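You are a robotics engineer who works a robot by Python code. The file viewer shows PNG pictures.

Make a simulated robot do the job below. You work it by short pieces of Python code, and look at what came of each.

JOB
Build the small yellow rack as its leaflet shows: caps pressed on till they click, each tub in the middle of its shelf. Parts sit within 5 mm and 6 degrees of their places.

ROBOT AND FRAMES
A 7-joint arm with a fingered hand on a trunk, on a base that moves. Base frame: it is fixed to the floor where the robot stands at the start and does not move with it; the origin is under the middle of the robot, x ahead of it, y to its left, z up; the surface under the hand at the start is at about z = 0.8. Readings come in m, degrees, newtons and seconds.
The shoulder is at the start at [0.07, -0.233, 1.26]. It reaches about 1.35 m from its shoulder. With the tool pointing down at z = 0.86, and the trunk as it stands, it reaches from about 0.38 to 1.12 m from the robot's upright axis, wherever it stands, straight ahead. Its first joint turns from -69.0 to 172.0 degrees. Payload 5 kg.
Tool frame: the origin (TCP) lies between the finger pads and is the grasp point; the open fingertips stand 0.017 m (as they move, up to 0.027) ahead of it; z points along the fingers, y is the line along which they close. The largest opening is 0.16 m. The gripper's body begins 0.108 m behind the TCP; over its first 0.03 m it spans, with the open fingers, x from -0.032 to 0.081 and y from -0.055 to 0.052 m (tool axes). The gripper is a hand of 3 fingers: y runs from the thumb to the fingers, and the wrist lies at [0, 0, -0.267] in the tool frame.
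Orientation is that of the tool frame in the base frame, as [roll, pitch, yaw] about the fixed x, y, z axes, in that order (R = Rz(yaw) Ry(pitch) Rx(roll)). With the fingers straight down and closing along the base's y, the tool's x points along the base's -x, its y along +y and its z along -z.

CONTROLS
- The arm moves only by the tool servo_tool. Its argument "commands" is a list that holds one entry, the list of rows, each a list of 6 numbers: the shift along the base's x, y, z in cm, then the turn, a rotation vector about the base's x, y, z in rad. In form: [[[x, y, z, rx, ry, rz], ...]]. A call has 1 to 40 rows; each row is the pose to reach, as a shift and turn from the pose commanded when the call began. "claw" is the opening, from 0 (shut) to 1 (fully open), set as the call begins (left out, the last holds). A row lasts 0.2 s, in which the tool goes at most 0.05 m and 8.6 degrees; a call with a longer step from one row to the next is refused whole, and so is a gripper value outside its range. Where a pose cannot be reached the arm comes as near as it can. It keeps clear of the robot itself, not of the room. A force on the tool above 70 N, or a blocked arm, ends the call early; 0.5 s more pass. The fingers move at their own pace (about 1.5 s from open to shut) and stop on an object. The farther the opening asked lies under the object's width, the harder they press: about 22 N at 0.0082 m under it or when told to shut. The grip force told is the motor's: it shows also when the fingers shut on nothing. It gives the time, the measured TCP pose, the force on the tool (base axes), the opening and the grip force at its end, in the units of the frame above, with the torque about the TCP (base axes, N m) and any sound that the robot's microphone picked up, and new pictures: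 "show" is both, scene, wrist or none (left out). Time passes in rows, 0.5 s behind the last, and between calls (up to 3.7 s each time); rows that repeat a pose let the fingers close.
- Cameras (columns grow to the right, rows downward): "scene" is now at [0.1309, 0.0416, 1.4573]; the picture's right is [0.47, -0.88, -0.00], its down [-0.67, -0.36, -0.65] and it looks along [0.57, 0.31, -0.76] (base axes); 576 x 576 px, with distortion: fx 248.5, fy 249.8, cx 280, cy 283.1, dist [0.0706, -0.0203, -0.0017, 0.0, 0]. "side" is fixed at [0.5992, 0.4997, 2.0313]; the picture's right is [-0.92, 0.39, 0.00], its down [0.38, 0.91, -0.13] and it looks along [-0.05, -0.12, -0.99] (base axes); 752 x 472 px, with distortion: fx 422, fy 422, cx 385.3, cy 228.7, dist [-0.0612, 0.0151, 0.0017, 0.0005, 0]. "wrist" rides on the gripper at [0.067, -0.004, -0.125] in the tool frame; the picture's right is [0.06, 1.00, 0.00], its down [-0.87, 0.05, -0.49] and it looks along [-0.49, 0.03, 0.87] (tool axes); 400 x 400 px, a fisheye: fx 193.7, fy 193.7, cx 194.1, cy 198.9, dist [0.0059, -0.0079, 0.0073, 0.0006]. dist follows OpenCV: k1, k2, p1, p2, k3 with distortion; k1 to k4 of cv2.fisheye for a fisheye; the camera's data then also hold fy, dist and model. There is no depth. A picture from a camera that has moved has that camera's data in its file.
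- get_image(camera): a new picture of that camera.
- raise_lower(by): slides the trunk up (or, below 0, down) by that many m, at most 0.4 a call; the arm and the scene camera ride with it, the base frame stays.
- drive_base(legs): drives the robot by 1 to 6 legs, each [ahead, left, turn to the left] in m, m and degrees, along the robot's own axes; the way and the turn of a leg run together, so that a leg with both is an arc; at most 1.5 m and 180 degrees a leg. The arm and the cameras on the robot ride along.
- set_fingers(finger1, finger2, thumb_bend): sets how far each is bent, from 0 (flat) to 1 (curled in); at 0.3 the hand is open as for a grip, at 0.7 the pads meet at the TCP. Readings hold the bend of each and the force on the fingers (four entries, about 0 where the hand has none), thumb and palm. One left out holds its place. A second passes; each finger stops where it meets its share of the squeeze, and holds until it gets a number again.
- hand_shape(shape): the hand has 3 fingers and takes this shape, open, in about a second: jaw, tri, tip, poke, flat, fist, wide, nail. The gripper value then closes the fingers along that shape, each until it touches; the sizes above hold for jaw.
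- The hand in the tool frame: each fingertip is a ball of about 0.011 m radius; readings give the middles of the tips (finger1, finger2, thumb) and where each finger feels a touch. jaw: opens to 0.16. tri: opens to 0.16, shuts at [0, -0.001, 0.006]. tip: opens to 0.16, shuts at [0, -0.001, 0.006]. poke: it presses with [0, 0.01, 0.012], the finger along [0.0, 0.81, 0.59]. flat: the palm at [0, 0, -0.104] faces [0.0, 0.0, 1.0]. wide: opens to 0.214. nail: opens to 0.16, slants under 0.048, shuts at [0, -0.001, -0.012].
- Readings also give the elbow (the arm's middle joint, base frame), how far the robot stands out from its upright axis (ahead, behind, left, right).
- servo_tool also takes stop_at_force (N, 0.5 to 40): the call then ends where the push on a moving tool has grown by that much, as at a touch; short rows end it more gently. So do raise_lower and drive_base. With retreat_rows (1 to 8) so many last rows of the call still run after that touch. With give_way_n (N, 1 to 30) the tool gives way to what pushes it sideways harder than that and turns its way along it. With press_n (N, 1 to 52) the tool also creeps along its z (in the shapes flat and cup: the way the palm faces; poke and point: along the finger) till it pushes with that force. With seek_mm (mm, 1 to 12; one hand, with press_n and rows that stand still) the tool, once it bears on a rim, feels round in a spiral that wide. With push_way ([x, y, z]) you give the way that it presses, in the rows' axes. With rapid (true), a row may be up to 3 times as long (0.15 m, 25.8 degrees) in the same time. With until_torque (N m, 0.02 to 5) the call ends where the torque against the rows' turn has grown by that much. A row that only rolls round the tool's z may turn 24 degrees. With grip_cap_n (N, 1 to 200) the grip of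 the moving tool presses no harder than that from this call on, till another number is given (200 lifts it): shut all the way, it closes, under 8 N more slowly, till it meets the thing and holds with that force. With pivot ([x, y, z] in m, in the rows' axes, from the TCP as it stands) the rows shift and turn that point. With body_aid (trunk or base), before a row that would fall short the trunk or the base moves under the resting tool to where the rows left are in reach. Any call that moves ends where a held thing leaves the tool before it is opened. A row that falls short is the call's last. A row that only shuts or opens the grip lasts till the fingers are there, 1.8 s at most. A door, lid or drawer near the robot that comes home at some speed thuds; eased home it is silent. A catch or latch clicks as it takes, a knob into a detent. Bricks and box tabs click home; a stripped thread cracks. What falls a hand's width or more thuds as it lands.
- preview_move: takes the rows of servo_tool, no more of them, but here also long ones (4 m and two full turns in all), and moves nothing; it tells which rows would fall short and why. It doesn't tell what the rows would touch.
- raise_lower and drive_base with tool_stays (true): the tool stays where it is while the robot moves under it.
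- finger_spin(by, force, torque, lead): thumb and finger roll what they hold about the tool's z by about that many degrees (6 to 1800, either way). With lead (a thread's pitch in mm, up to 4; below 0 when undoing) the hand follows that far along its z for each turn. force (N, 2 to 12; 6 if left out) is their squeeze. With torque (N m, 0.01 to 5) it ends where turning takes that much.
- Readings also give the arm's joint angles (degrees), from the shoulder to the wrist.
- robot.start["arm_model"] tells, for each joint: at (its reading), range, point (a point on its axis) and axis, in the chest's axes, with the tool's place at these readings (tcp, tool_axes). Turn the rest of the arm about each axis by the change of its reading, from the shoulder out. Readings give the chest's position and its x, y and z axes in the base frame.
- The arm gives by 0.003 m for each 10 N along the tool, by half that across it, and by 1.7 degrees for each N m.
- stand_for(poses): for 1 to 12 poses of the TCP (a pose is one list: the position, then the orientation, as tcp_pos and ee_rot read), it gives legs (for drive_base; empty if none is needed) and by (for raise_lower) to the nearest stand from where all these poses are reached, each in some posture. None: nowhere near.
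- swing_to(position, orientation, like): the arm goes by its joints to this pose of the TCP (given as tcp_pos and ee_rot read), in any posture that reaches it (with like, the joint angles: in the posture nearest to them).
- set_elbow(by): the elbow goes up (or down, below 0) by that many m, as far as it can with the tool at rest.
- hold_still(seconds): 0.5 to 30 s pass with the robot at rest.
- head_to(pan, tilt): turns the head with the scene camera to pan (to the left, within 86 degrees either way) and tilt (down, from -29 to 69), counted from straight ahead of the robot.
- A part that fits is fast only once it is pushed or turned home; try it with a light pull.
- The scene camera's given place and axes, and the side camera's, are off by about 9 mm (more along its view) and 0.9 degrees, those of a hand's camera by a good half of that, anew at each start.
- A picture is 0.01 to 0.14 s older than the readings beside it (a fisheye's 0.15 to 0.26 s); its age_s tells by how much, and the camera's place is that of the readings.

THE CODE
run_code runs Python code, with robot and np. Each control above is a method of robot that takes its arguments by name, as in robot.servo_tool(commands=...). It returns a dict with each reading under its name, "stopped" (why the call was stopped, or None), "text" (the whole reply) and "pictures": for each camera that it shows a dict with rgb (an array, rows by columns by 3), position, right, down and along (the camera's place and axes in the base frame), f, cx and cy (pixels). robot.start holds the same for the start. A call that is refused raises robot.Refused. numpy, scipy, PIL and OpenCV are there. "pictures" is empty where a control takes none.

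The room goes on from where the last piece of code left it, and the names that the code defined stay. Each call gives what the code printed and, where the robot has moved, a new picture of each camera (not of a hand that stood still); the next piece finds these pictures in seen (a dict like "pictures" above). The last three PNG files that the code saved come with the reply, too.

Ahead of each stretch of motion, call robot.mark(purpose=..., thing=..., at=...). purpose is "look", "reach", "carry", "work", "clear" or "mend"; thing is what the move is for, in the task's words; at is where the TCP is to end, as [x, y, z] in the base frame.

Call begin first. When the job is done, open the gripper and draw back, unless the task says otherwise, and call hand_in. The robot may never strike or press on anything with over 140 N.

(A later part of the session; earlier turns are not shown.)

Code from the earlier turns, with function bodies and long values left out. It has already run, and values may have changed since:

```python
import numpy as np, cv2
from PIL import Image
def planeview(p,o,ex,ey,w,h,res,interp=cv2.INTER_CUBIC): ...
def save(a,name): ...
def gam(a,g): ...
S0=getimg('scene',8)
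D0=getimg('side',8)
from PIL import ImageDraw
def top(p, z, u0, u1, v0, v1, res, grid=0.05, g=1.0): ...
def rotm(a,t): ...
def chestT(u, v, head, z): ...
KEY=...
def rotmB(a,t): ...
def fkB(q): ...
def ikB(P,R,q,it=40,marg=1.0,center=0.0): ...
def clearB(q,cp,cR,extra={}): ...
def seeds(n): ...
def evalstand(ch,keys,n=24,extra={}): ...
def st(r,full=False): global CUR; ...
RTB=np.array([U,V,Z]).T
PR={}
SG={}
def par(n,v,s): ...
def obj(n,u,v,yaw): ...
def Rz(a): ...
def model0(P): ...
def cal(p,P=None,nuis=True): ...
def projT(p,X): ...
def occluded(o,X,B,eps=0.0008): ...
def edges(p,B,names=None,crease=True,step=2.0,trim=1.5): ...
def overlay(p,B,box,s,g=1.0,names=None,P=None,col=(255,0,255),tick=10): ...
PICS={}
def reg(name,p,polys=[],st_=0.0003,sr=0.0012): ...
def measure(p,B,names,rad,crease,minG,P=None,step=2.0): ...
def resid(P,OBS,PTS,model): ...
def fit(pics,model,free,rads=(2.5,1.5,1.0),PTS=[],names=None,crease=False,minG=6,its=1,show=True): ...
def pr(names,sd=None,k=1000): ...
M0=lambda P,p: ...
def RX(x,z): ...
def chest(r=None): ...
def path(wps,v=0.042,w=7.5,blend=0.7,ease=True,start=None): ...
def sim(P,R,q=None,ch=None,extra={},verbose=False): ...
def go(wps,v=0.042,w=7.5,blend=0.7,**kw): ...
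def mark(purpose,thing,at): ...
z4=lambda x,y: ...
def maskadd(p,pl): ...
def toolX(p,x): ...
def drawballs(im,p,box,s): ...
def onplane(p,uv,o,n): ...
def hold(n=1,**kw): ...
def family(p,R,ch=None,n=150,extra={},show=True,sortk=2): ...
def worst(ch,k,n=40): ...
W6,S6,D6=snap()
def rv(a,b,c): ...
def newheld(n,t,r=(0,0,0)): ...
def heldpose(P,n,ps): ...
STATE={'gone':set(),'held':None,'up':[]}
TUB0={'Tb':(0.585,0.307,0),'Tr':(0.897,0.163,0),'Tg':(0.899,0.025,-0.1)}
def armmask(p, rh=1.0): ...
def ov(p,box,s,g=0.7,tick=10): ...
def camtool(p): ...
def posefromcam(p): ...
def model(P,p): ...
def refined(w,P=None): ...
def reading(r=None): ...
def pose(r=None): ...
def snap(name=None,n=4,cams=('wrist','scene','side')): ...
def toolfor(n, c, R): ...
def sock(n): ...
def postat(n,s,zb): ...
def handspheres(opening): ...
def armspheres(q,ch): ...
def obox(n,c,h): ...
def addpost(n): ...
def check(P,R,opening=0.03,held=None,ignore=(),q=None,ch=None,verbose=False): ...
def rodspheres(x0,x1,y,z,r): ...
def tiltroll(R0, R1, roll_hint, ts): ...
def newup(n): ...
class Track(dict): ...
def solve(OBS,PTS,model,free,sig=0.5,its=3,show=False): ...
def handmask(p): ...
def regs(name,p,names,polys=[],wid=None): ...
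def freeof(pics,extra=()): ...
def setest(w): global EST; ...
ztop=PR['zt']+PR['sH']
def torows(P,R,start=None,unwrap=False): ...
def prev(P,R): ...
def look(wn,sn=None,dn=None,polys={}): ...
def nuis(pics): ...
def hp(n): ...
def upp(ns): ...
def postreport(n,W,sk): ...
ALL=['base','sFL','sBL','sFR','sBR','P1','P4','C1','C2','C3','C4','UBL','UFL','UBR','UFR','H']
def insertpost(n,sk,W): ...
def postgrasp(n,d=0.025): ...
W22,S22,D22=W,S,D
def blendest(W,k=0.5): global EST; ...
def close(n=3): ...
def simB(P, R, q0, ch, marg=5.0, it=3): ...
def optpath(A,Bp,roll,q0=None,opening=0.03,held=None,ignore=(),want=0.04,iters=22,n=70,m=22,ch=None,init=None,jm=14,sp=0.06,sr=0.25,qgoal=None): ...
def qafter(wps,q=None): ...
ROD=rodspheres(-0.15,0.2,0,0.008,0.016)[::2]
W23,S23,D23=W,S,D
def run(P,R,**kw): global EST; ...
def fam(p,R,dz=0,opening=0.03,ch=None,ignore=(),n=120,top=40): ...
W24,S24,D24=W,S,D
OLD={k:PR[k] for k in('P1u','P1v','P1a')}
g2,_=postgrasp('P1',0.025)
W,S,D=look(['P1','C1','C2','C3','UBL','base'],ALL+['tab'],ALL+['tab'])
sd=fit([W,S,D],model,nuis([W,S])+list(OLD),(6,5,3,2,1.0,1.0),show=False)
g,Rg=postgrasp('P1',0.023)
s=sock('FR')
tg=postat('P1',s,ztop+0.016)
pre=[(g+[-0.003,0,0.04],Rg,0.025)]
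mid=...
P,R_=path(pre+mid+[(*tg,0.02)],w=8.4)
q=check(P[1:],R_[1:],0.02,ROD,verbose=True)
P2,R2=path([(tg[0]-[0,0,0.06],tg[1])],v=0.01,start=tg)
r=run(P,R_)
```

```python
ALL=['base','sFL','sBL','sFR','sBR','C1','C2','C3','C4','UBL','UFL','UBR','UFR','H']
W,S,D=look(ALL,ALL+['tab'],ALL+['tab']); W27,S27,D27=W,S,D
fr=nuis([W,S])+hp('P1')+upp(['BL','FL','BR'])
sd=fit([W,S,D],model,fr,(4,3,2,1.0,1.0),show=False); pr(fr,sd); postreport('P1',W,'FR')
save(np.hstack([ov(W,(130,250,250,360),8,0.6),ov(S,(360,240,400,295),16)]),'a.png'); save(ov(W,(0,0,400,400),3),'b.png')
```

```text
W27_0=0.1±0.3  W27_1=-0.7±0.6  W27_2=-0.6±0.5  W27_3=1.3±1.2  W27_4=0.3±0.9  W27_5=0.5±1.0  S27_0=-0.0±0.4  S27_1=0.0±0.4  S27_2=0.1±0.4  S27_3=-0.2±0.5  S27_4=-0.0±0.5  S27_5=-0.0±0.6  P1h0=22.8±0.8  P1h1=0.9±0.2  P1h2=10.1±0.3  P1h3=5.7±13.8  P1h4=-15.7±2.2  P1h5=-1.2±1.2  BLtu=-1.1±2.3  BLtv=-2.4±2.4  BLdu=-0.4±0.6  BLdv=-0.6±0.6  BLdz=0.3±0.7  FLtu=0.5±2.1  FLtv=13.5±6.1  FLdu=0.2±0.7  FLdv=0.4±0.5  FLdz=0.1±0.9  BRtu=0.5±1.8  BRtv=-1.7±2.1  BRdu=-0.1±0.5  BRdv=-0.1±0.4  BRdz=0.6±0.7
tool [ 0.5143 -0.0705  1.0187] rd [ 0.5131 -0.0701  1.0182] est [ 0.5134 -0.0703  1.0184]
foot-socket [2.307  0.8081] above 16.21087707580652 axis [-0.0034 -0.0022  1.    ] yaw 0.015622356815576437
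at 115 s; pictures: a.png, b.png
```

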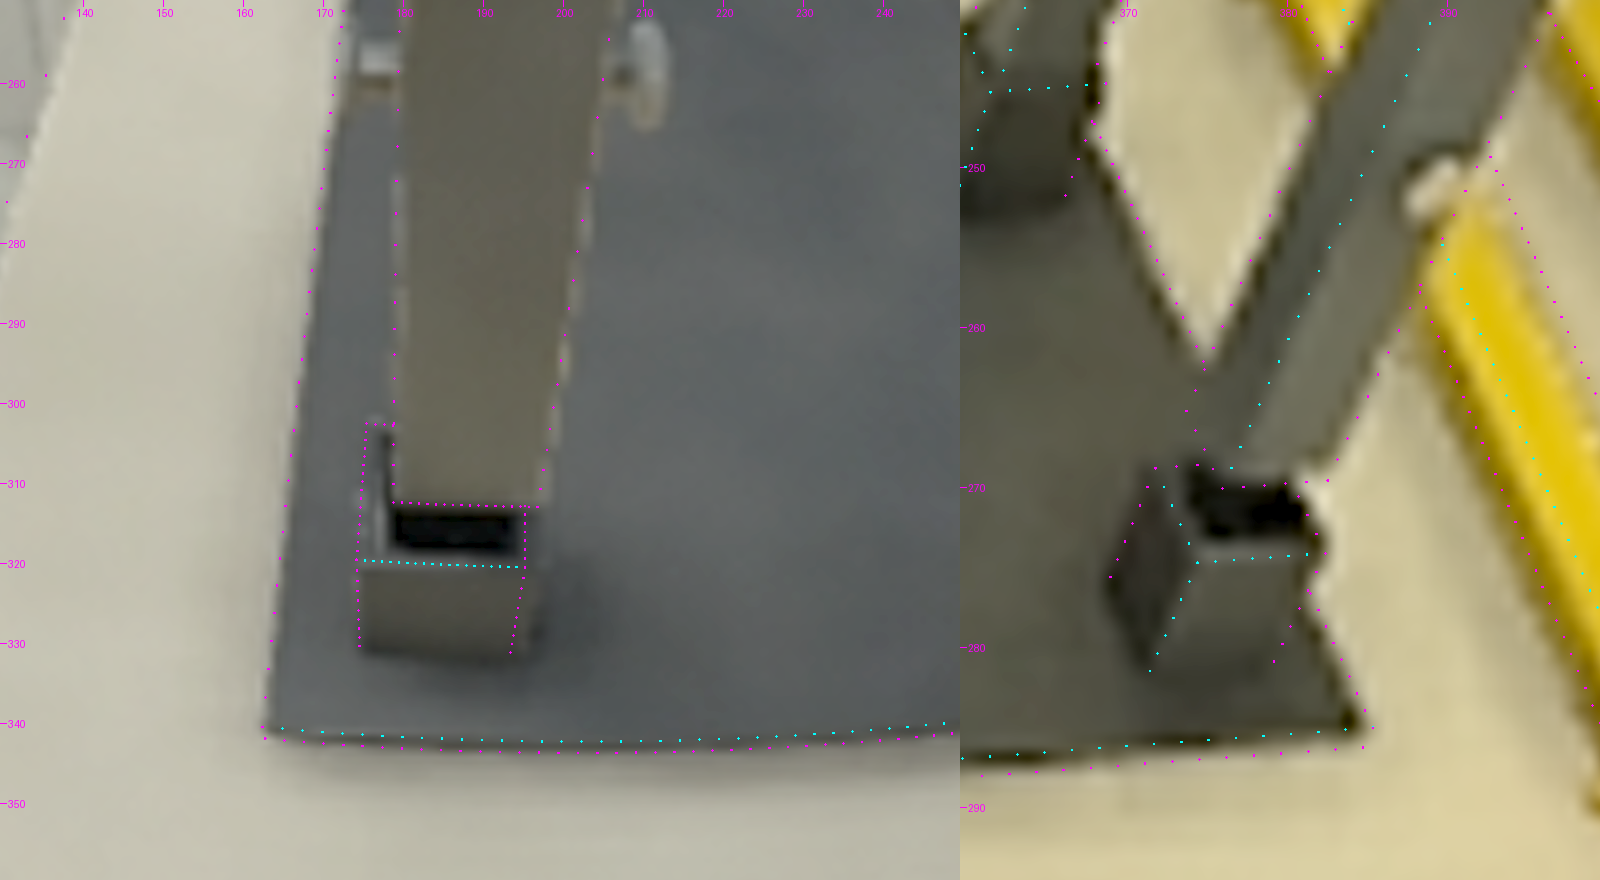

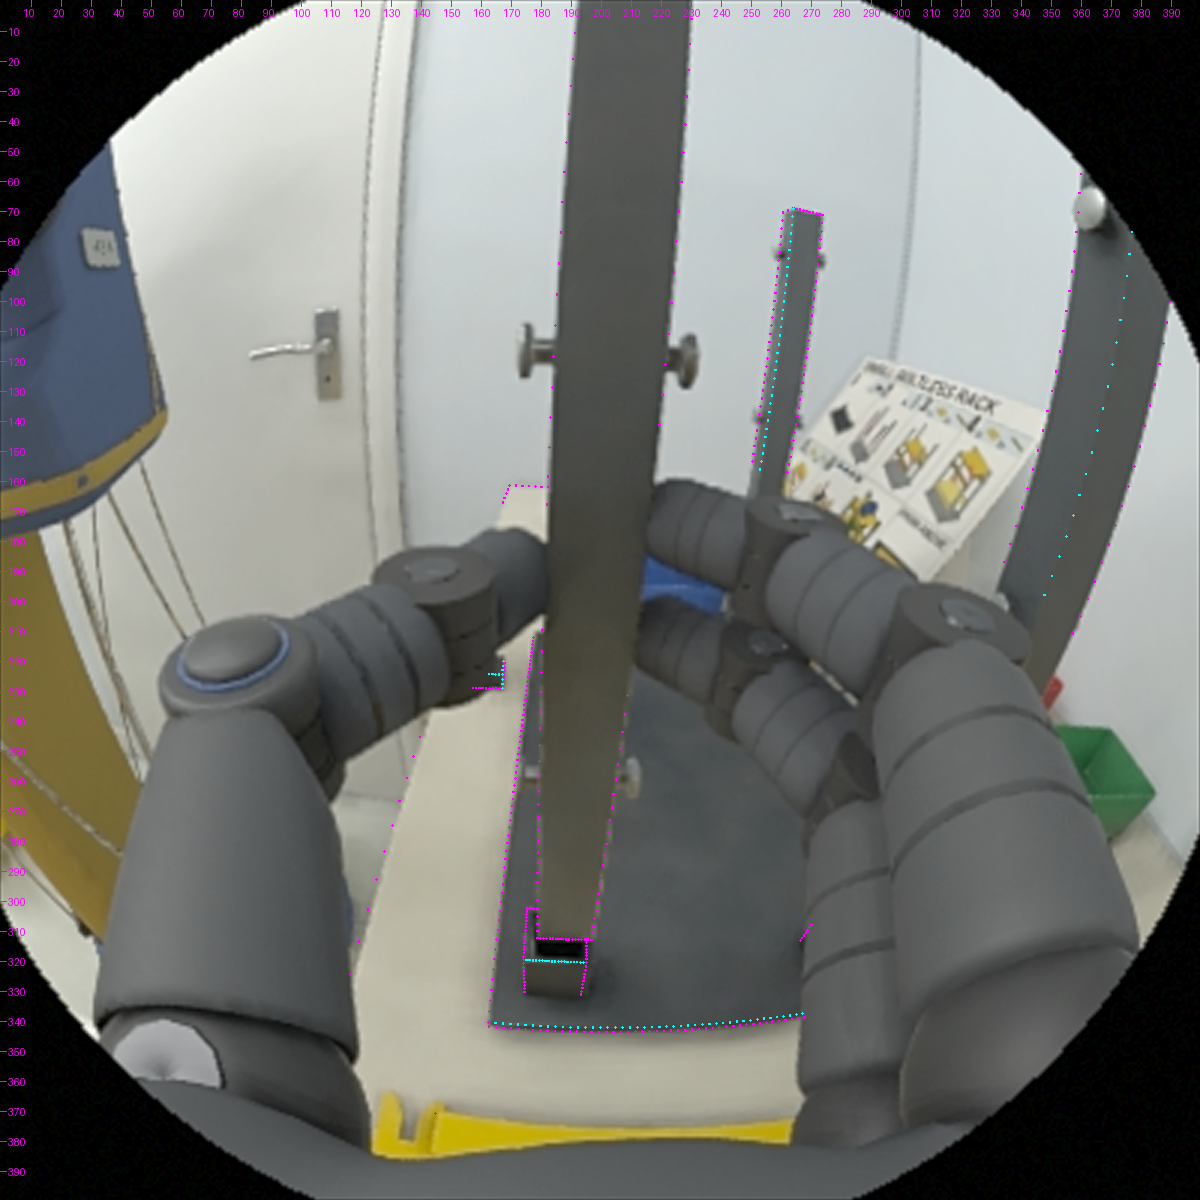

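```python
r=insertpost('P1','FR',W)
```

```text
t 118.5 tcpT [ 0.5106 -0.0711  0.9655] rot [-11.9, -88.9, -57.3] F [ 0.4 -0.1 -0.1] M [-0.04 -0.04 -0.01] w 0.0161 g 21.9 q [121.4, 119.0, -130.2, 101.9, -44.5, 70.3, 124.9] chz 1.2601 stopped stopped in row 13: the force on the tool changed by as much as was asked; the commanded pose now lies on the row's line, as far along as the tool got
foot z 0.8090522261675623
at 118 s; pictures: scene, wrist, side
```

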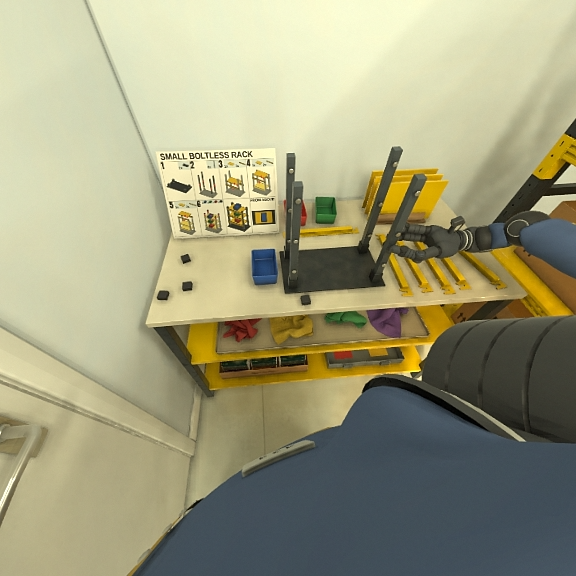

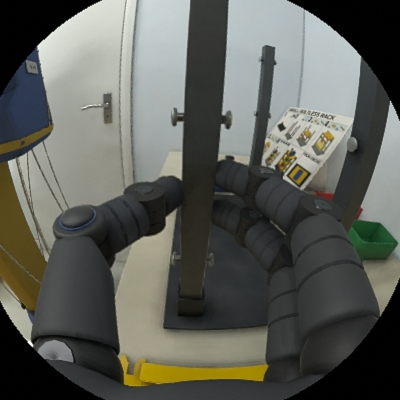

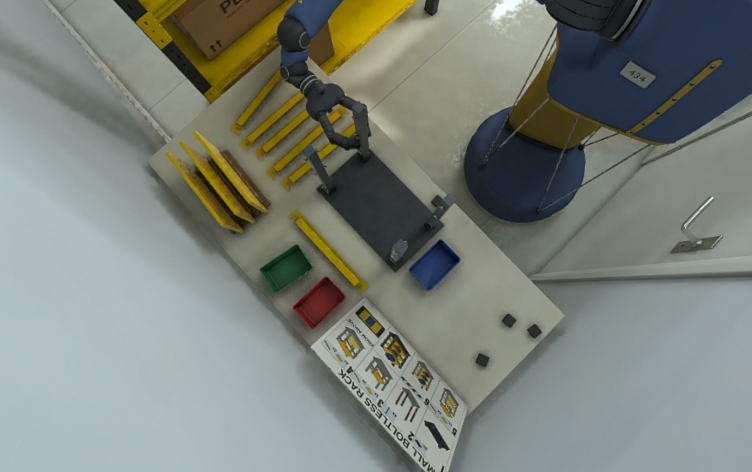

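```python
addpost('FR')
def topc(p,z,u0,u1,v0,v1,res,grid=0.01,g=0.8): return top(cal(p),z,u0,u1,v0,v1,res,grid,g)
W25=PICS['W25']
a=topc(W25,0.8028,0.75,0.82,0.15,0.25,0.0001); b=topc(W24,0.8028,0.75,0.82,0.15,0.25,0.0001)
save(np.vstack([a,b]),'a.png')
save(topc(W22,0.8028,0.75,0.82,-0.03,0.25,0.0002),'b.png')
# studs on the held post, seen at the post's mid plane
c,R=heldpose(PR,'P1',refined(W27)); q=cal(W27)
def pv(q,c,R,x0): 
    im=planeview(q,RTB@(c+R[:,0]*(x0+0.015)-R[:,1]*0.025),RTB@R[:,1],-RTB@R[:,0],1000,600,0.00005); im=Image.fromarray(gam(im,0.7)); d=ImageDraw.Draw(im)
    for k in range(-24,25,2): d.line((500+k*20,0,500+k*20,8),fill=(255,0,255)); d.text((496+k*20,10),str(k),fill=(255,0,255))
    for k in range(-14,15,2): d.line((0,300-k*20,8,300-k*20),fill=(255,0,255)); d.text((10,295-k*20),'%.0f'%((x0+PR['pL']/2)*1000+k),fill=(255,0,255))
    return np.array(im)
save(np.vstack([pv(q,c,R,0.026),pv(q,c,R,-0.094)]),'c.png')
```

```text
at 118 s; pictures: a.png, b.png, c.png
```

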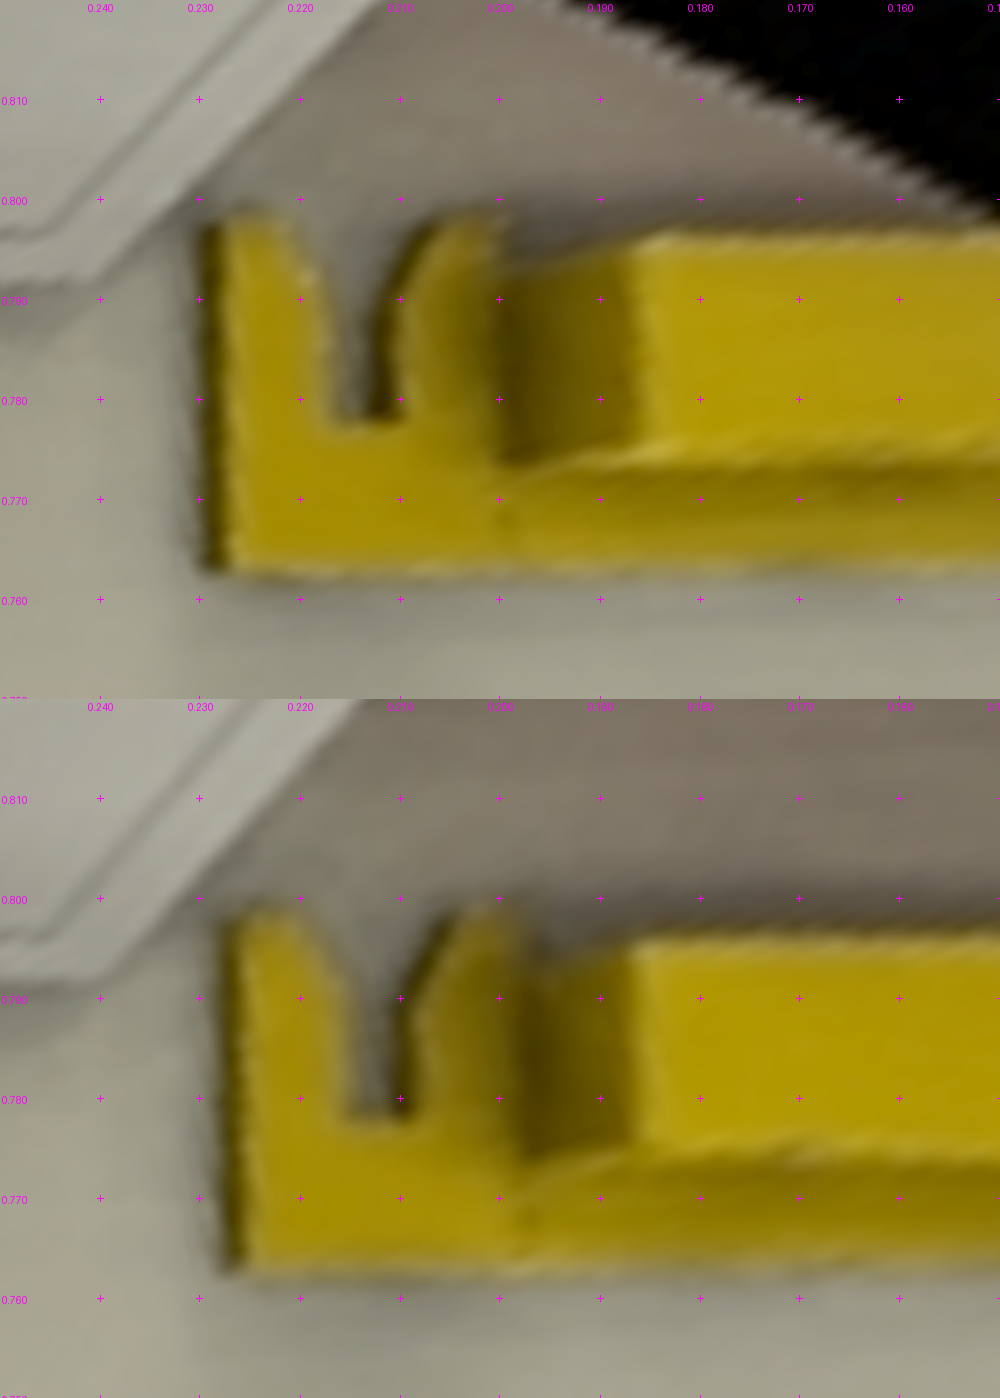

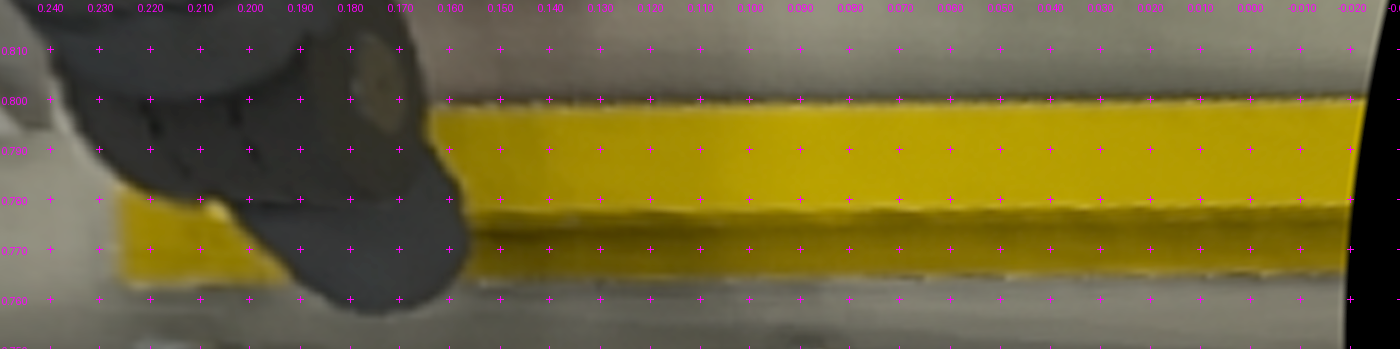

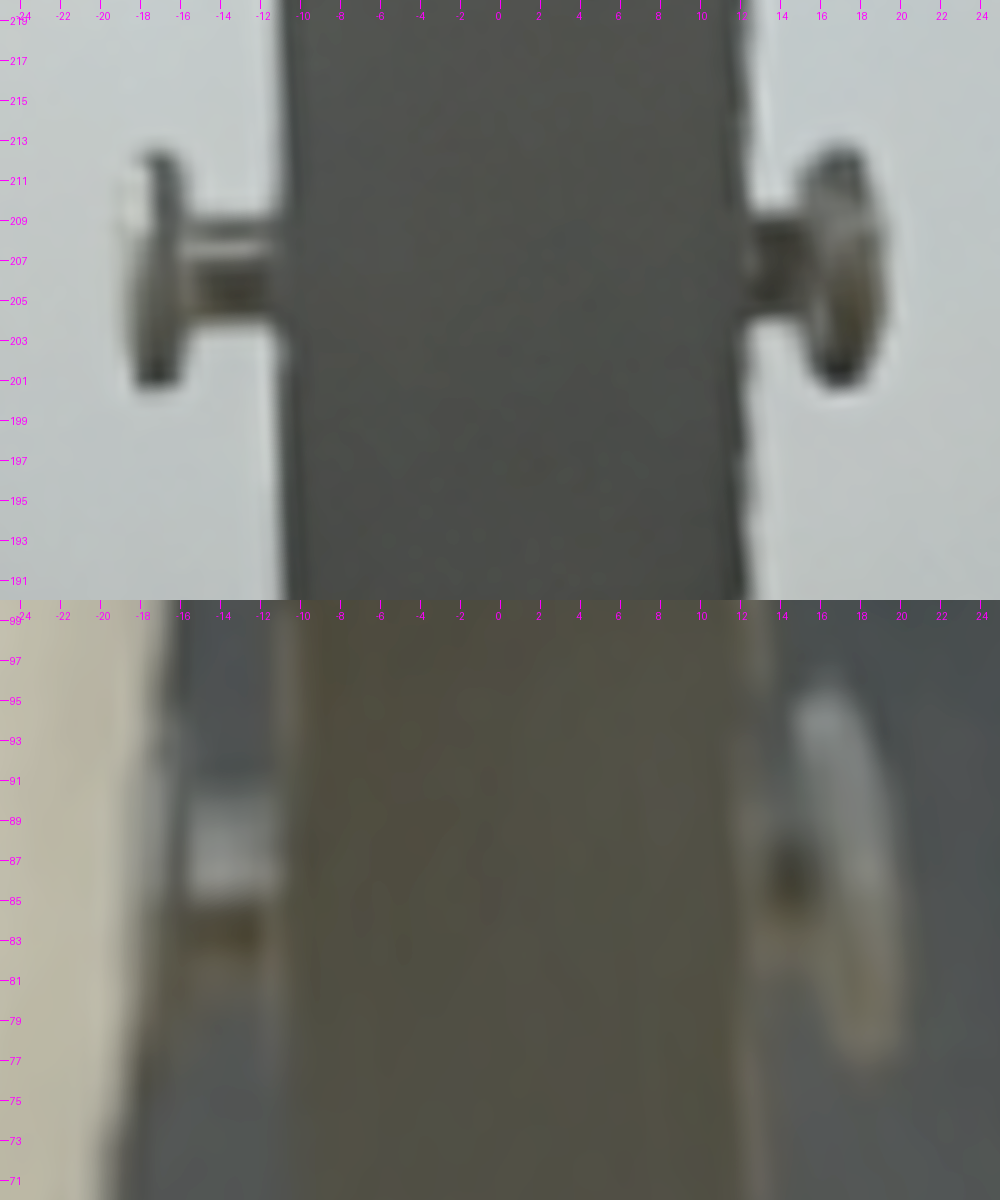

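```python
for n,v,s in (('bB',0.252,0.002),('bH',0.020,0.001),('bD',0.015,0.001),('bL',0.308,0.002),('bT',0.003,0.0004),('bU',0.0205,0.001),('bF',0.0145,0.001)): par(n,v,s)
def beamboxes(P,n,c,R):
    B={}
    def add(k,x0,x1,y0,y1,z0,z1): B[n+k]=(c+R@np.array([x0+x1,y0+y1,z0+z1])/2,R,np.abs(np.array([x1-x0,y1-y0,z1-z0]))/2)
    b=P['bB']/2;L=P['bL']/2;h=P['bH']/2;t=P['bT']
    add('',-b,b,-h,h,-P['bD'],0); add('l',-L,L,0.0055,P['bU'],-t,0)
    add('p',0.1435,L,-P['bF'],0.0055,-t,0); add('m',-L,-0.1435,-P['bF'],0.0055,-t,0)
    return B
def bn(*ns): return [n+k for n in ns for k in('','l','p','m')]
RLIE=RX((1,0,0),(0,0,-1))
def pose6(P,n): return np.array([P[n+'x0'],P[n+'x1'],P[n+'x2']]),rv(P[n+'x3'],P[n+'x4'],P[n+'x5'])@REF[n]
REF={}
def newpose(n,c,R,s=0.003,sr=0.02):
    REF[n]=R; s=np.broadcast_to(s,3); sr=np.broadcast_to(sr,3)
    for i in range(3): par(f'{n}x{i}',c[i],s[i]); par(f'{n}x{i+3}',0,sr[i])
def xp(n): return [f'{n}x{i}' for i in range(6)]
EXTRA=[]
def _model(P,p):
    B=model0(P); S=p.get('S',{'gone':set(),'held':None,'up':[]})
    for n,(u,v,a) in TUB0.items(): B[n]=(np.array([u,v,P['zt']+0.024]),Rz(a),np.array([0.066,0.043,0.025]))
    for n in S['gone']: B.pop(n,None)
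    for i in '123456':
        n='B'+i
        if n in B: B.update(beamboxes(P,n,np.array([P[n+'u'],P[n+'v'],P['zt']]),Rz(P[n+'a'])@RLIE))
    h=S['held']
    if h:
        c,R=heldpose(P,h,p['pose'])
        if h[0]=='P': B['H']=(c,R,np.array([P['pL'],P['pW'],P['pW']])/2)
        elif h[0]=='B': B.update(beamboxes(P,'H',c,R))
    for n in S['up']:
        c=np.array([P['baseu'],P['basev'],0])+Rz(P['basea'])@[{'F':-1,'B':1}[n[0]]*0.0703,{'L':1,'R':-1}[n[1]]*0.1403,0]
        R=rv(P[n+'tu'],P[n+'tv'],0)@Rz(P['basea']); b=np.array([c[0]+P[n+'du'],c[1]+P[n+'dv'],P['zt']+0.008+P[n+'dz']])
        B['U'+n]=(b+R[:,2]*P['pL']/2,R,np.array([P['pW'],P['pW'],P['pL']])/2)
    for n in S.get('set',[]):
        if n[0]=='B': B.update(beamboxes(P,n,*pose6(P,n)))
    for f in EXTRA: f(P,p,S,B)
    return B
STATE['set']=[]
BN=bn('B1','B2','B3','B4','B5','B6')
for n,a in {'B1':(0.593,-0.158,-2.2),'B2':(0.604,-0.219,0.5),'B3':(0.591,-0.287,0),'B4':(0.604,-0.344,0.5),'B5':(0.596,-0.428,10.2),'B6':(0.785,0.071,-89.6)}.items(): obj(n,*a)
def withnames(p,names):
    q=dict(p); q['names']=names; return q
pics=[withnames(p,BN) for p in (S0,D0,S6,W22,W24,PICS['W25'],S23,D23)]
fr=[f'B{i}{k}' for i in range(1,7) for k in 'uva']+['bB','bH','bD','bL','bT','bU','bF']
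sd=fit(pics,model,fr,(1.5,1.2,1.0,1.0),show=False,minG=12); pr(fr,sd)
save(ov(S0,(335,270,485,385),9,1),'a.png'); save(ov(D0,(220,45,380,200),8),'b.png'); save(ov(PICS['W25'],(330,60,400,150),12),'c.png')
```

```text
B1u=594.4±0.7  B1v=-155.7±0.2  B1a=-14.8±2.5  B2u=604.4±0.8  B2v=-217.4±0.2  B2a=33.9±2.6  B3u=592.0±0.8  B3v=-285.5±0.2  B3a=24.1±2.7  B4u=605.6±0.6  B4v=-340.3±0.2  B4a=29.8±2.7  B5u=598.0±0.7  B5v=-423.9±0.3  B5a=201.8±2.8  B6u=784.0±0.1  B6v=71.7±0.4  B6a=-1559.5±1.2  bB=253.1±1.0  bH=20.4±0.3  bD=14.6±0.3  bL=308.5±0.6  bT=2.5±0.3  bU=18.8±0.2  bF=14.7±0.8
at 118 s; pictures: a.png, b.png, c.png
```

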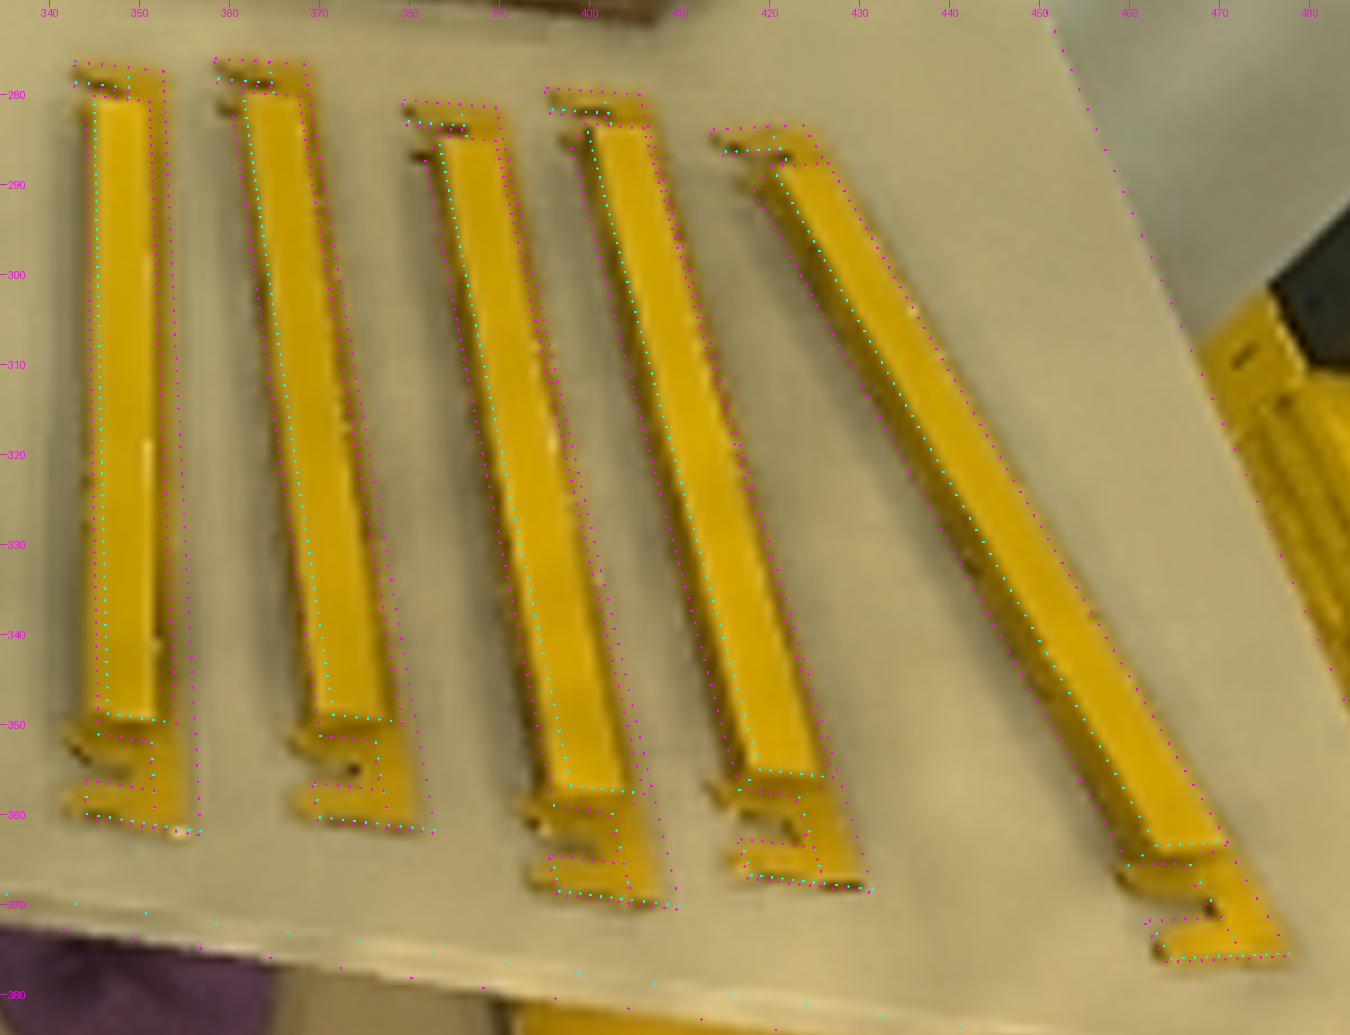

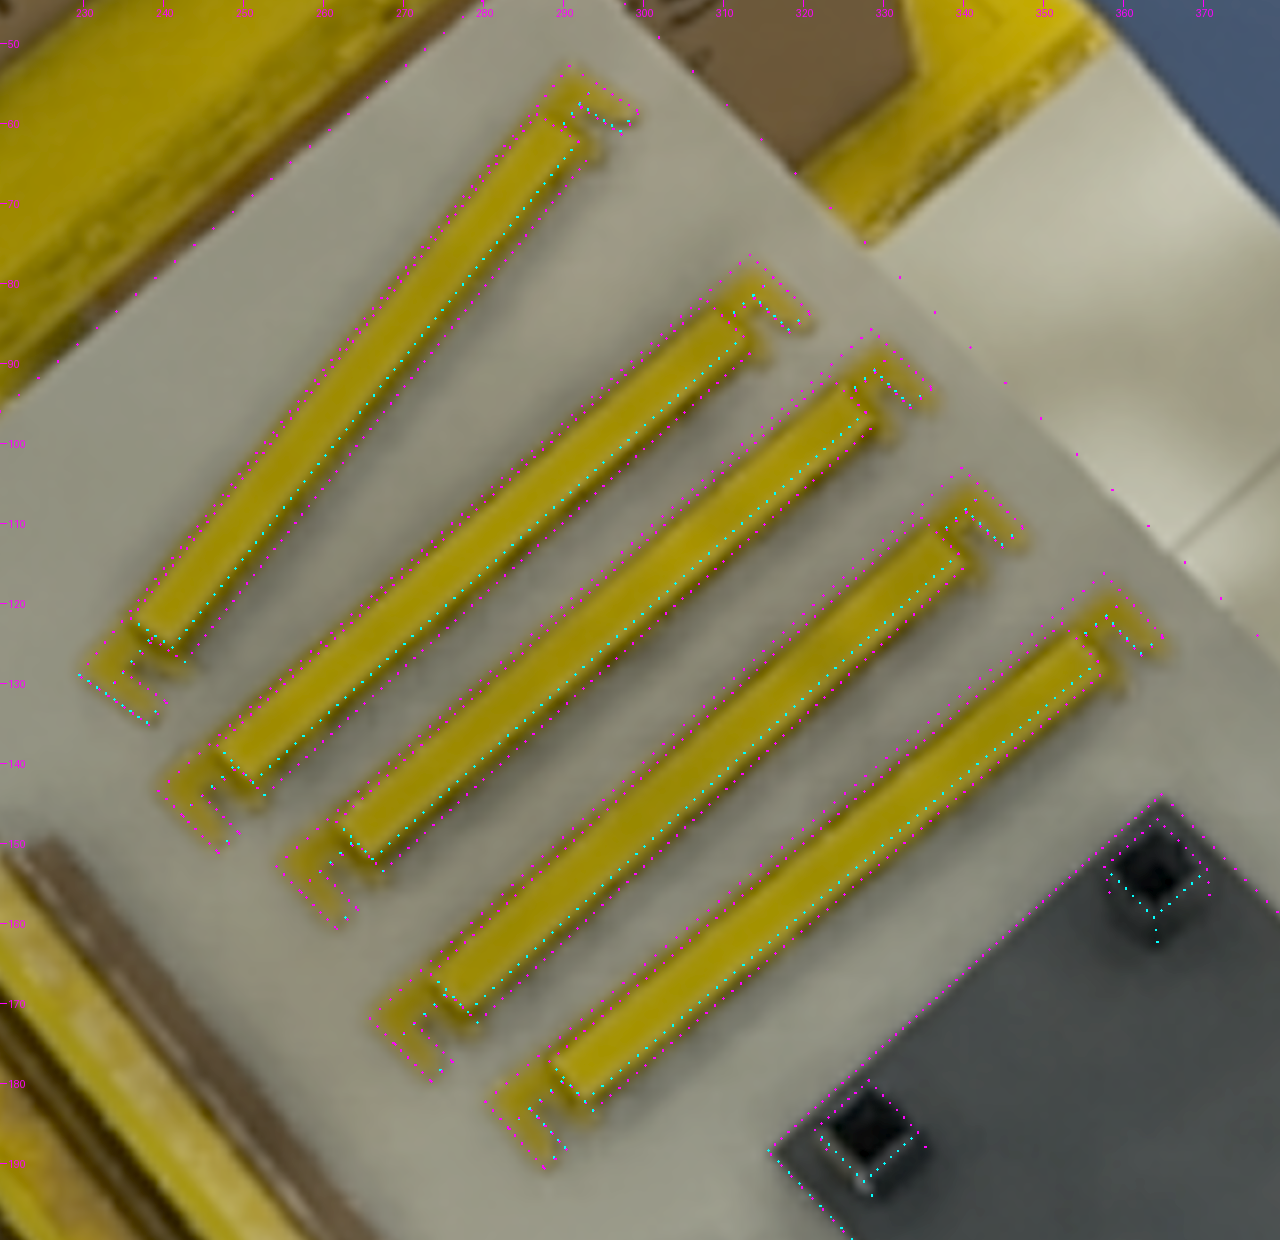

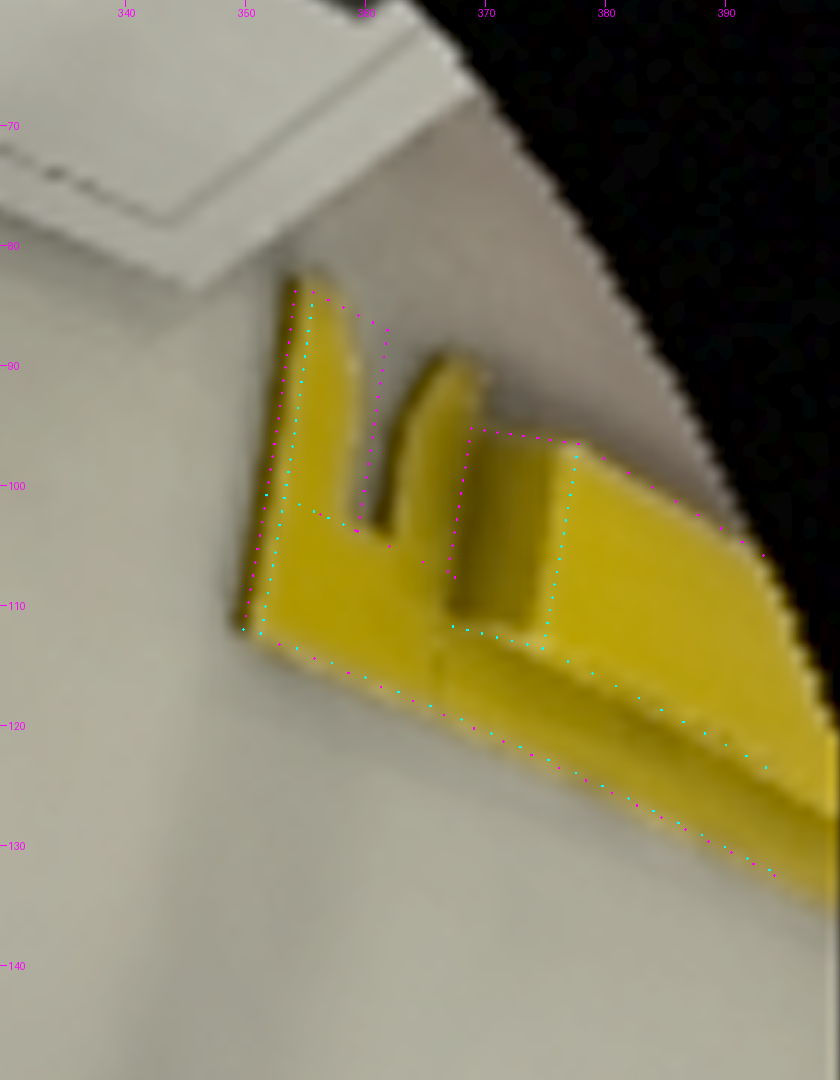

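```python
for n,a in {'B1':(0.594,-0.1535,-2.3),'B2':(0.604,-0.2148,0.5),'B3':(0.592,-0.2825,0),'B4':(0.605,-0.3385,0.6),'B5':(0.598,-0.422,10.4)}.items(): obj(n,*a)
for n,v in (('bT',0.003),('bU',0.0195),('bF',0.0148),('bD',0.015),('bH',0.020),('bB',0.253),('bL',0.309)): PR[n]=v
K2={'pk1+':((0.594,-0.153,0.82),(1,0,0),(0,0,-1)),'pk1-':((0.594,-0.153,0.82),(-1,0,0),(0,0,-1)),'pk5+':((0.598,-0.422,0.82),(1,0.18,0),(0,0,-1)),'pk6':((0.784,0.072,0.82),(0,-1,0),(0,0,-1)),
 'top+':((0.583,-0.06,1.2),(1,0,0),(0,0,-1)),'reA':((0.583,-0.07,1.176),(1,0,0),(0,1,0)),'reB':((0.583,-0.07,1.176),(-1,0,0),(0,1,0)),
 'F1+':((0.505,0.08,0.9),(0,1,0),(0,0,-1)),'F1-':((0.505,0.08,0.9),(0,-1,0),(0,0,-1)),'Fhi+':((0.495,0.08,1.22),(0,1,0),(0,0,-1)),'Bhi-':((0.67,0.08,1.22),(0,-1,0),(0,0,-1)),
 'd1b':((0.65,0.08,0.89),(0,1,0),(1,0,0)),'dhib':((0.665,0.08,1.21),(0,1,0),(1,0,0)),'d1a':((0.65,0.08,0.89),(0,-1,0),(1,0,0)),'dhia':((0.665,0.08,1.21),(0,-1,0),(1,0,0))}
KEY.update(K2); keys=list(K2)
for stand in ((-0.145,0.289,25),(-0.25,0.25,20)):
  for z in (1.26,1.4,1.52):
    sc,q,c,nm=evalstand(chestT(*stand,z),keys,50); print(stand,z,' '.join('%s:%d'%(k,s) for k,s in zip(keys,sc)))
    if z==1.4:
        for k,qq,cc in zip(keys,q,c): print('     ',k,qq.round(0),round(cc,3))
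```

```text
(-0.145, 0.289, 25) 1.26 pk1+:20 pk1-:20 pk5+:20 pk6:20 top+:10 reA:20 reB:20 F1+:3 F1-:12 Fhi+:8 Bhi-:14 d1b:15 dhib:-50 d1a:11 dhia:-50
(-0.145, 0.289, 25) 1.4 pk1+:20 pk1-:20 pk5+:16 pk6:20 top+:17 reA:20 reB:20 F1+:8 F1-:15 Fhi+:2 Bhi-:16 d1b:20 dhib:2 d1a:17 dhia:2
      pk1+ [  66.   88.  -94.  103.  -63.   -7. -142.] 0.09
      pk1- [ 46.  88. -73. 103. -64.  -7.  38.] 0.09
      pk5+ [ -34.  110.  -34.   84.  -21.   22. -156.] 0.09
      pk6 [  86.   59. -113.   82.  -64.    2.  -42.] 0.049
      top+ [124.  -6. 104. 119.  63.  24. -90.] 0.259
      reA [  95.  108. -118.  100.    4.   73. -109.] 0.067
      reB [ 107.  110. -122.   99.  -14.   73.   60.] 0.068
      F1+ [  95.   75. -117.  126.  -71.  -11.  163.] 0.17
      F1- [ 107.   73. -132.  126.  -66.  -10.  -16.] 0.17
      Fhi+ [-11. 120.  17. 133. -71.  24. 170.] 0.223
      Bhi- [-27. 127.  20. 109. -67.  27. -25.] 0.302
      d1b [-24.  15.   5. 116.  26. -10.  13.] 0.038
      dhib [  1.  70. -35. 141.  80. -51.  10.] 0.165
      d1a [ -18.   44.  -27.  115.   61.  -18. -155.] 0.038
      dhia [ 117.   -6.  140.  141.   33. -103.    6.] 0.269
(-0.145, 0.289, 25) 1.52 pk1+:20 pk1-:20 pk5+:16 pk6:20 top+:6 reA:20 reB:20 F1+:16 F1-:20 Fhi+:2 Bhi-:12 d1b:20 dhib:11 d1a:20 dhia:9
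(-0.25, 0.25, 20) 1.26 pk1+:11 pk1-:20 pk5+:12 pk6:17 top+:12 reA:20 reB:20 F1+:9 F1-:15 Fhi+:9 Bhi-:7 d1b:20 dhib:12 d1a:18 dhia:12
(-0.25, 0.25, 20) 1.4 pk1+:20 pk1-:20 pk5+:11 pk6:20 top+:12 reA:20 reB:20 F1+:12 F1-:18 Fhi+:7 Bhi-:13 d1b:20 dhib:17 d1a:20 dhia:17
      pk1+ [ 95.   6. 126.  90.  54.   5. -75.] 0.09
      pk1- [  90.   70. -119.   89.  -61.    1.   39.] 0.09
      pk5+ [ 80.  26. 109.  64.  73.  -1. -82.] 0.09
      pk6 [  90.   38. -126.   58.  -58.   18.  -45.] 0.049
      top+ [ -33.  124.   25.  103.  -72.   25. -126.] 0.208
      reA [ -13.   84.   -5.   89.    2.   72. -107.] 0.051
      reB [ 40.  88. -67.  88.  26.  71.  89.] 0.056
      F1+ [ 101.   58. -124.  110.  -65.   -3.  160.] 0.17
      F1- [ 104.   57. -129.  111.  -62.   -2.  -20.] 0.17
      Fhi+ [-34. 129.  34. 117. -69.  25. 164.] 0.251
      Bhi- [128. -10. 130.  92.  57.  37.  31.] 0.229
      d1b [  5.  45. -44. 103.  59. -25.  31.] 0.038
      dhib [ 38.  66. -64. 127.  67. -57.  27.] 0.157
      d1a [   2.   43.  -38.  104.   56.  -23. -151.] 0.038
      dhia [  35.   65.  -61.  127.   65.  -57. -154.] 0.158
(-0.25, 0.25, 20) 1.52 pk1+:20 pk1-:20 pk5+:19 pk6:20 top+:15 reA:20 reB:20 F1+:15 F1-:20 Fhi+:7 Bhi-:11 d1b:20 dhib:20 d1a:20 dhia:18
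at 118 s; pictures: none, as the robot has not moved
```

```python
def beamgrasp(n,h=0.0205,tilt=-3.0):
    R=Rz(PR[n+'a'])@RLIE@rotm((1,0,0),np.radians(tilt)); return np.array([PR[n+'u'],PR[n+'v'],PR['zt']+h])-(R[:,2]*0.006)*[1,1,0],R
obox('beams',(0.6,-0.31,0.8075),(0.16,0.17,0.0075)); obox('B6',(0.783,0.071,0.8075),(0.018,0.155,0.0075))
p,R=pose(); g,Rg=beamgrasp('B1'); h=g+[0,0,0.065]
pre=[(p+[0,-0.055,0.005],R)]
mid=optpath(pre[0],(h,Rg),-270,qafter(pre),0.035,iters=30,n=80,m=28,want=0.035)
P,R_=path(pre+mid,w=8.3); q=check(P[1:],R_[1:],0.035,verbose=True); ok=prev(P[:40],R_[:40])
```

```text
opt cost 2.38
0 [ 0.511 -0.107  0.969] [ 117.  117. -127.   98.  -46.   74.  121.] True (0.018, 'hand', 'UFR') [ 0.05 -0.45  1.13]
1 [ 0.51  -0.126  0.969] [ 111.  115. -124.   96.  -46.   77.  114.] True (0.036, 'hand', 'UFR') [ 0.06 -0.45  1.16]
2 [ 0.508 -0.13   0.967] [ 104.  112. -121.   96.  -45.   79.  105.] True (0.038, 'hand', 'UFR') [ 0.08 -0.46  1.19]
3 [ 0.507 -0.133  0.964] [  96.  110. -116.   95.  -44.   80.   96.] True (0.039, 'hand', 'UFR') [ 0.1  -0.46  1.22]
4 [ 0.506 -0.135  0.962] [  88.  108. -110.   95.  -44.   80.   87.] True (0.04, 'hand', 'UFR') [ 0.12 -0.45  1.25]
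5 [ 0.505 -0.136  0.96 ] [  79.  107. -104.   95.  -45.   80.   77.] True (0.04, 'hand', 'UFR') [ 0.13 -0.45  1.27]
6 [ 0.505 -0.137  0.958] [ 71. 106. -97.  95. -46.  80.  68.] True (0.04, 'hand', 'UFR') [ 0.14 -0.45  1.29]
7 [ 0.505 -0.139  0.957] [ 63. 105. -91.  95. -47.  79.  58.] True (0.04, 'hand', 'UFR') [ 0.16 -0.44  1.3 ]
8 [ 0.506 -0.139  0.955] [ 56. 105. -84.  95. -49.  78.  49.] True (0.04, 'hand', 'UFR') [ 0.17 -0.44  1.32]
9 [ 0.506 -0.14   0.954] [ 50. 105. -78.  95. -50.  76.  39.] True (0.038, 'hand', 'UFR') [ 0.17 -0.44  1.33]
10 [ 0.506 -0.141  0.953] [ 44. 105. -72.  95. -52.  75.  30.] True (0.037, 'hand', 'UFR') [ 0.18 -0.43  1.34]
11 [ 0.506 -0.141  0.952] [ 38. 105. -67.  96. -53.  73.  21.] True (0.036, 'hand', 'UFR') [ 0.19 -0.43  1.35]
12 [ 0.506 -0.142  0.951] [ 33. 106. -62.  96. -55.  72.  13.] True (0.036, 'hand', 'UFR') [ 0.2  -0.42  1.37]
13 [ 0.506 -0.142  0.95 ] [ 28. 106. -58.  96. -56.  70.   5.] True (0.035, 'hand', 'UFR') [ 0.2  -0.42  1.38]
14 [ 0.506 -0.143  0.949] [ 24. 107. -54.  97. -56.  68.  -3.] True (0.035, 'hand', 'UFR') [ 0.21 -0.41  1.39]
15 [ 0.505 -0.143  0.948] [ 20. 108. -50.  98. -56.  66. -11.] True (0.036, 'hand', 'UFR') [ 0.22 -0.41  1.4 ]
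16 [ 0.505 -0.144  0.947] [ 16. 109. -47.  99. -56.  65. -18.] True (0.037, 'hand', 'UFR') [ 0.22 -0.4   1.41]
17 [ 0.505 -0.145  0.946] [ 13. 110. -44. 100. -56.  63. -25.] True (0.039, 'hand', 'UFR') [ 0.23 -0.39  1.43]
18 [ 0.505 -0.146  0.944] [ 10. 111. -42. 101. -55.  61. -32.] True (0.042, 'hand', 'UFR') [ 0.23 -0.39  1.44]
19 [ 0.505 -0.147  0.943] [  8. 113. -40. 102. -54.  59. -39.] True (0.045, 'hand', 'UFR') [ 0.24 -0.38  1.45]
20 [ 0.505 -0.148  0.941] [  5. 114. -38. 103. -53.  56. -45.] True (0.049, 'hand', 'UFR') [ 0.24 -0.37  1.47]
21 [ 0.506 -0.149  0.939] [  3. 116. -37. 104. -52.  54. -51.] True (0.053, 'hand', 'UFR') [ 0.25 -0.36  1.48]
22 [ 0.508 -0.151  0.937] [  1. 117. -36. 105. -51.  52. -57.] True (0.058, 'hand', 'UFR') [ 0.25 -0.35  1.49]
23 [ 0.51  -0.152  0.934] [ -1. 118. -35. 106. -50.  49. -64.] True (0.059, 'hand', 'UFR') [ 0.25 -0.35  1.5 ]
24 [ 0.513 -0.153  0.931] [ -2. 120. -34. 108. -48.  46. -70.] True (0.057, 'hand', 'UFR') [ 0.26 -0.34  1.52]
25 [ 0.517 -0.154  0.928] [ -4. 121. -33. 109. -47.  43. -76.] True (0.055, 'hand', 'UFR') [ 0.26 -0.33  1.53]
26 [ 0.521 -0.155  0.924] [ -5. 122. -32. 110. -46.  40. -81.] True (0.054, 'hand', 'UFR') [ 0.27 -0.32  1.54]
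27 [ 0.527 -0.155  0.92 ] [ -7. 124. -31. 111. -44.  37. -87.] True (0.053, 'hand', 'UFR') [ 0.28 -0.31  1.54]
28 [ 0.535 -0.156  0.916] [ -9. 125. -30. 112. -43.  33. -93.] True (0.051, 'hand', 'UBR') [ 0.28 -0.3   1.55]
29 [ 0.543 -0.156  0.911] [-10. 126. -29. 113. -42.  30. -99.] True (0.046, 'hand', 'UBR') [ 0.29 -0.29  1.56]
30 [ 0.553 -0.156  0.905] [ -12.  127.  -28.  114.  -40.   26. -105.] True (0.042, 'hand', 'UBR') [ 0.3  -0.28  1.56]
31 [ 0.565 -0.155  0.899] [ -15.  128.  -27.  114.  -39.   22. -110.] True (0.038, 'hand', 'UBR') [ 0.31 -0.27  1.57]
32 [ 0.579 -0.154  0.893] [ -17.  128.  -26.  115.  -38.   19. -116.] True (0.032, 'hand', 'UBR') [ 0.32 -0.26  1.57]
33 [ 0.591 -0.153  0.887] [ -19.  129.  -25.  115.  -37.   16. -120.] True (0.028, 'hand', 'UBR') [ 0.33 -0.25  1.57]
34 [ 0.594 -0.153  0.886] [ -19.  129.  -24.  115.  -37.   15. -122.] True (0.027, 'hand', 'UBR') [ 0.33 -0.25  1.57]
rows 35 ik True margin (18, 2) qend [ -19.  129.  -24.  115.  -37.   15. -122.] elbow [ 0.33 -0.25  1.57]
   [(('hand', 'UFR'), (0.018, 0)), (('hand', 'UBR'), (0.027, 34)), (('arm', 'UBR'), (0.034, 34)), (('arm', 'UFR'), (0.039, 34)), (('hand', 'beams'), (0.055, 34))]
every row is in reach
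at 118 s; pictures: scene, wrist, side
```

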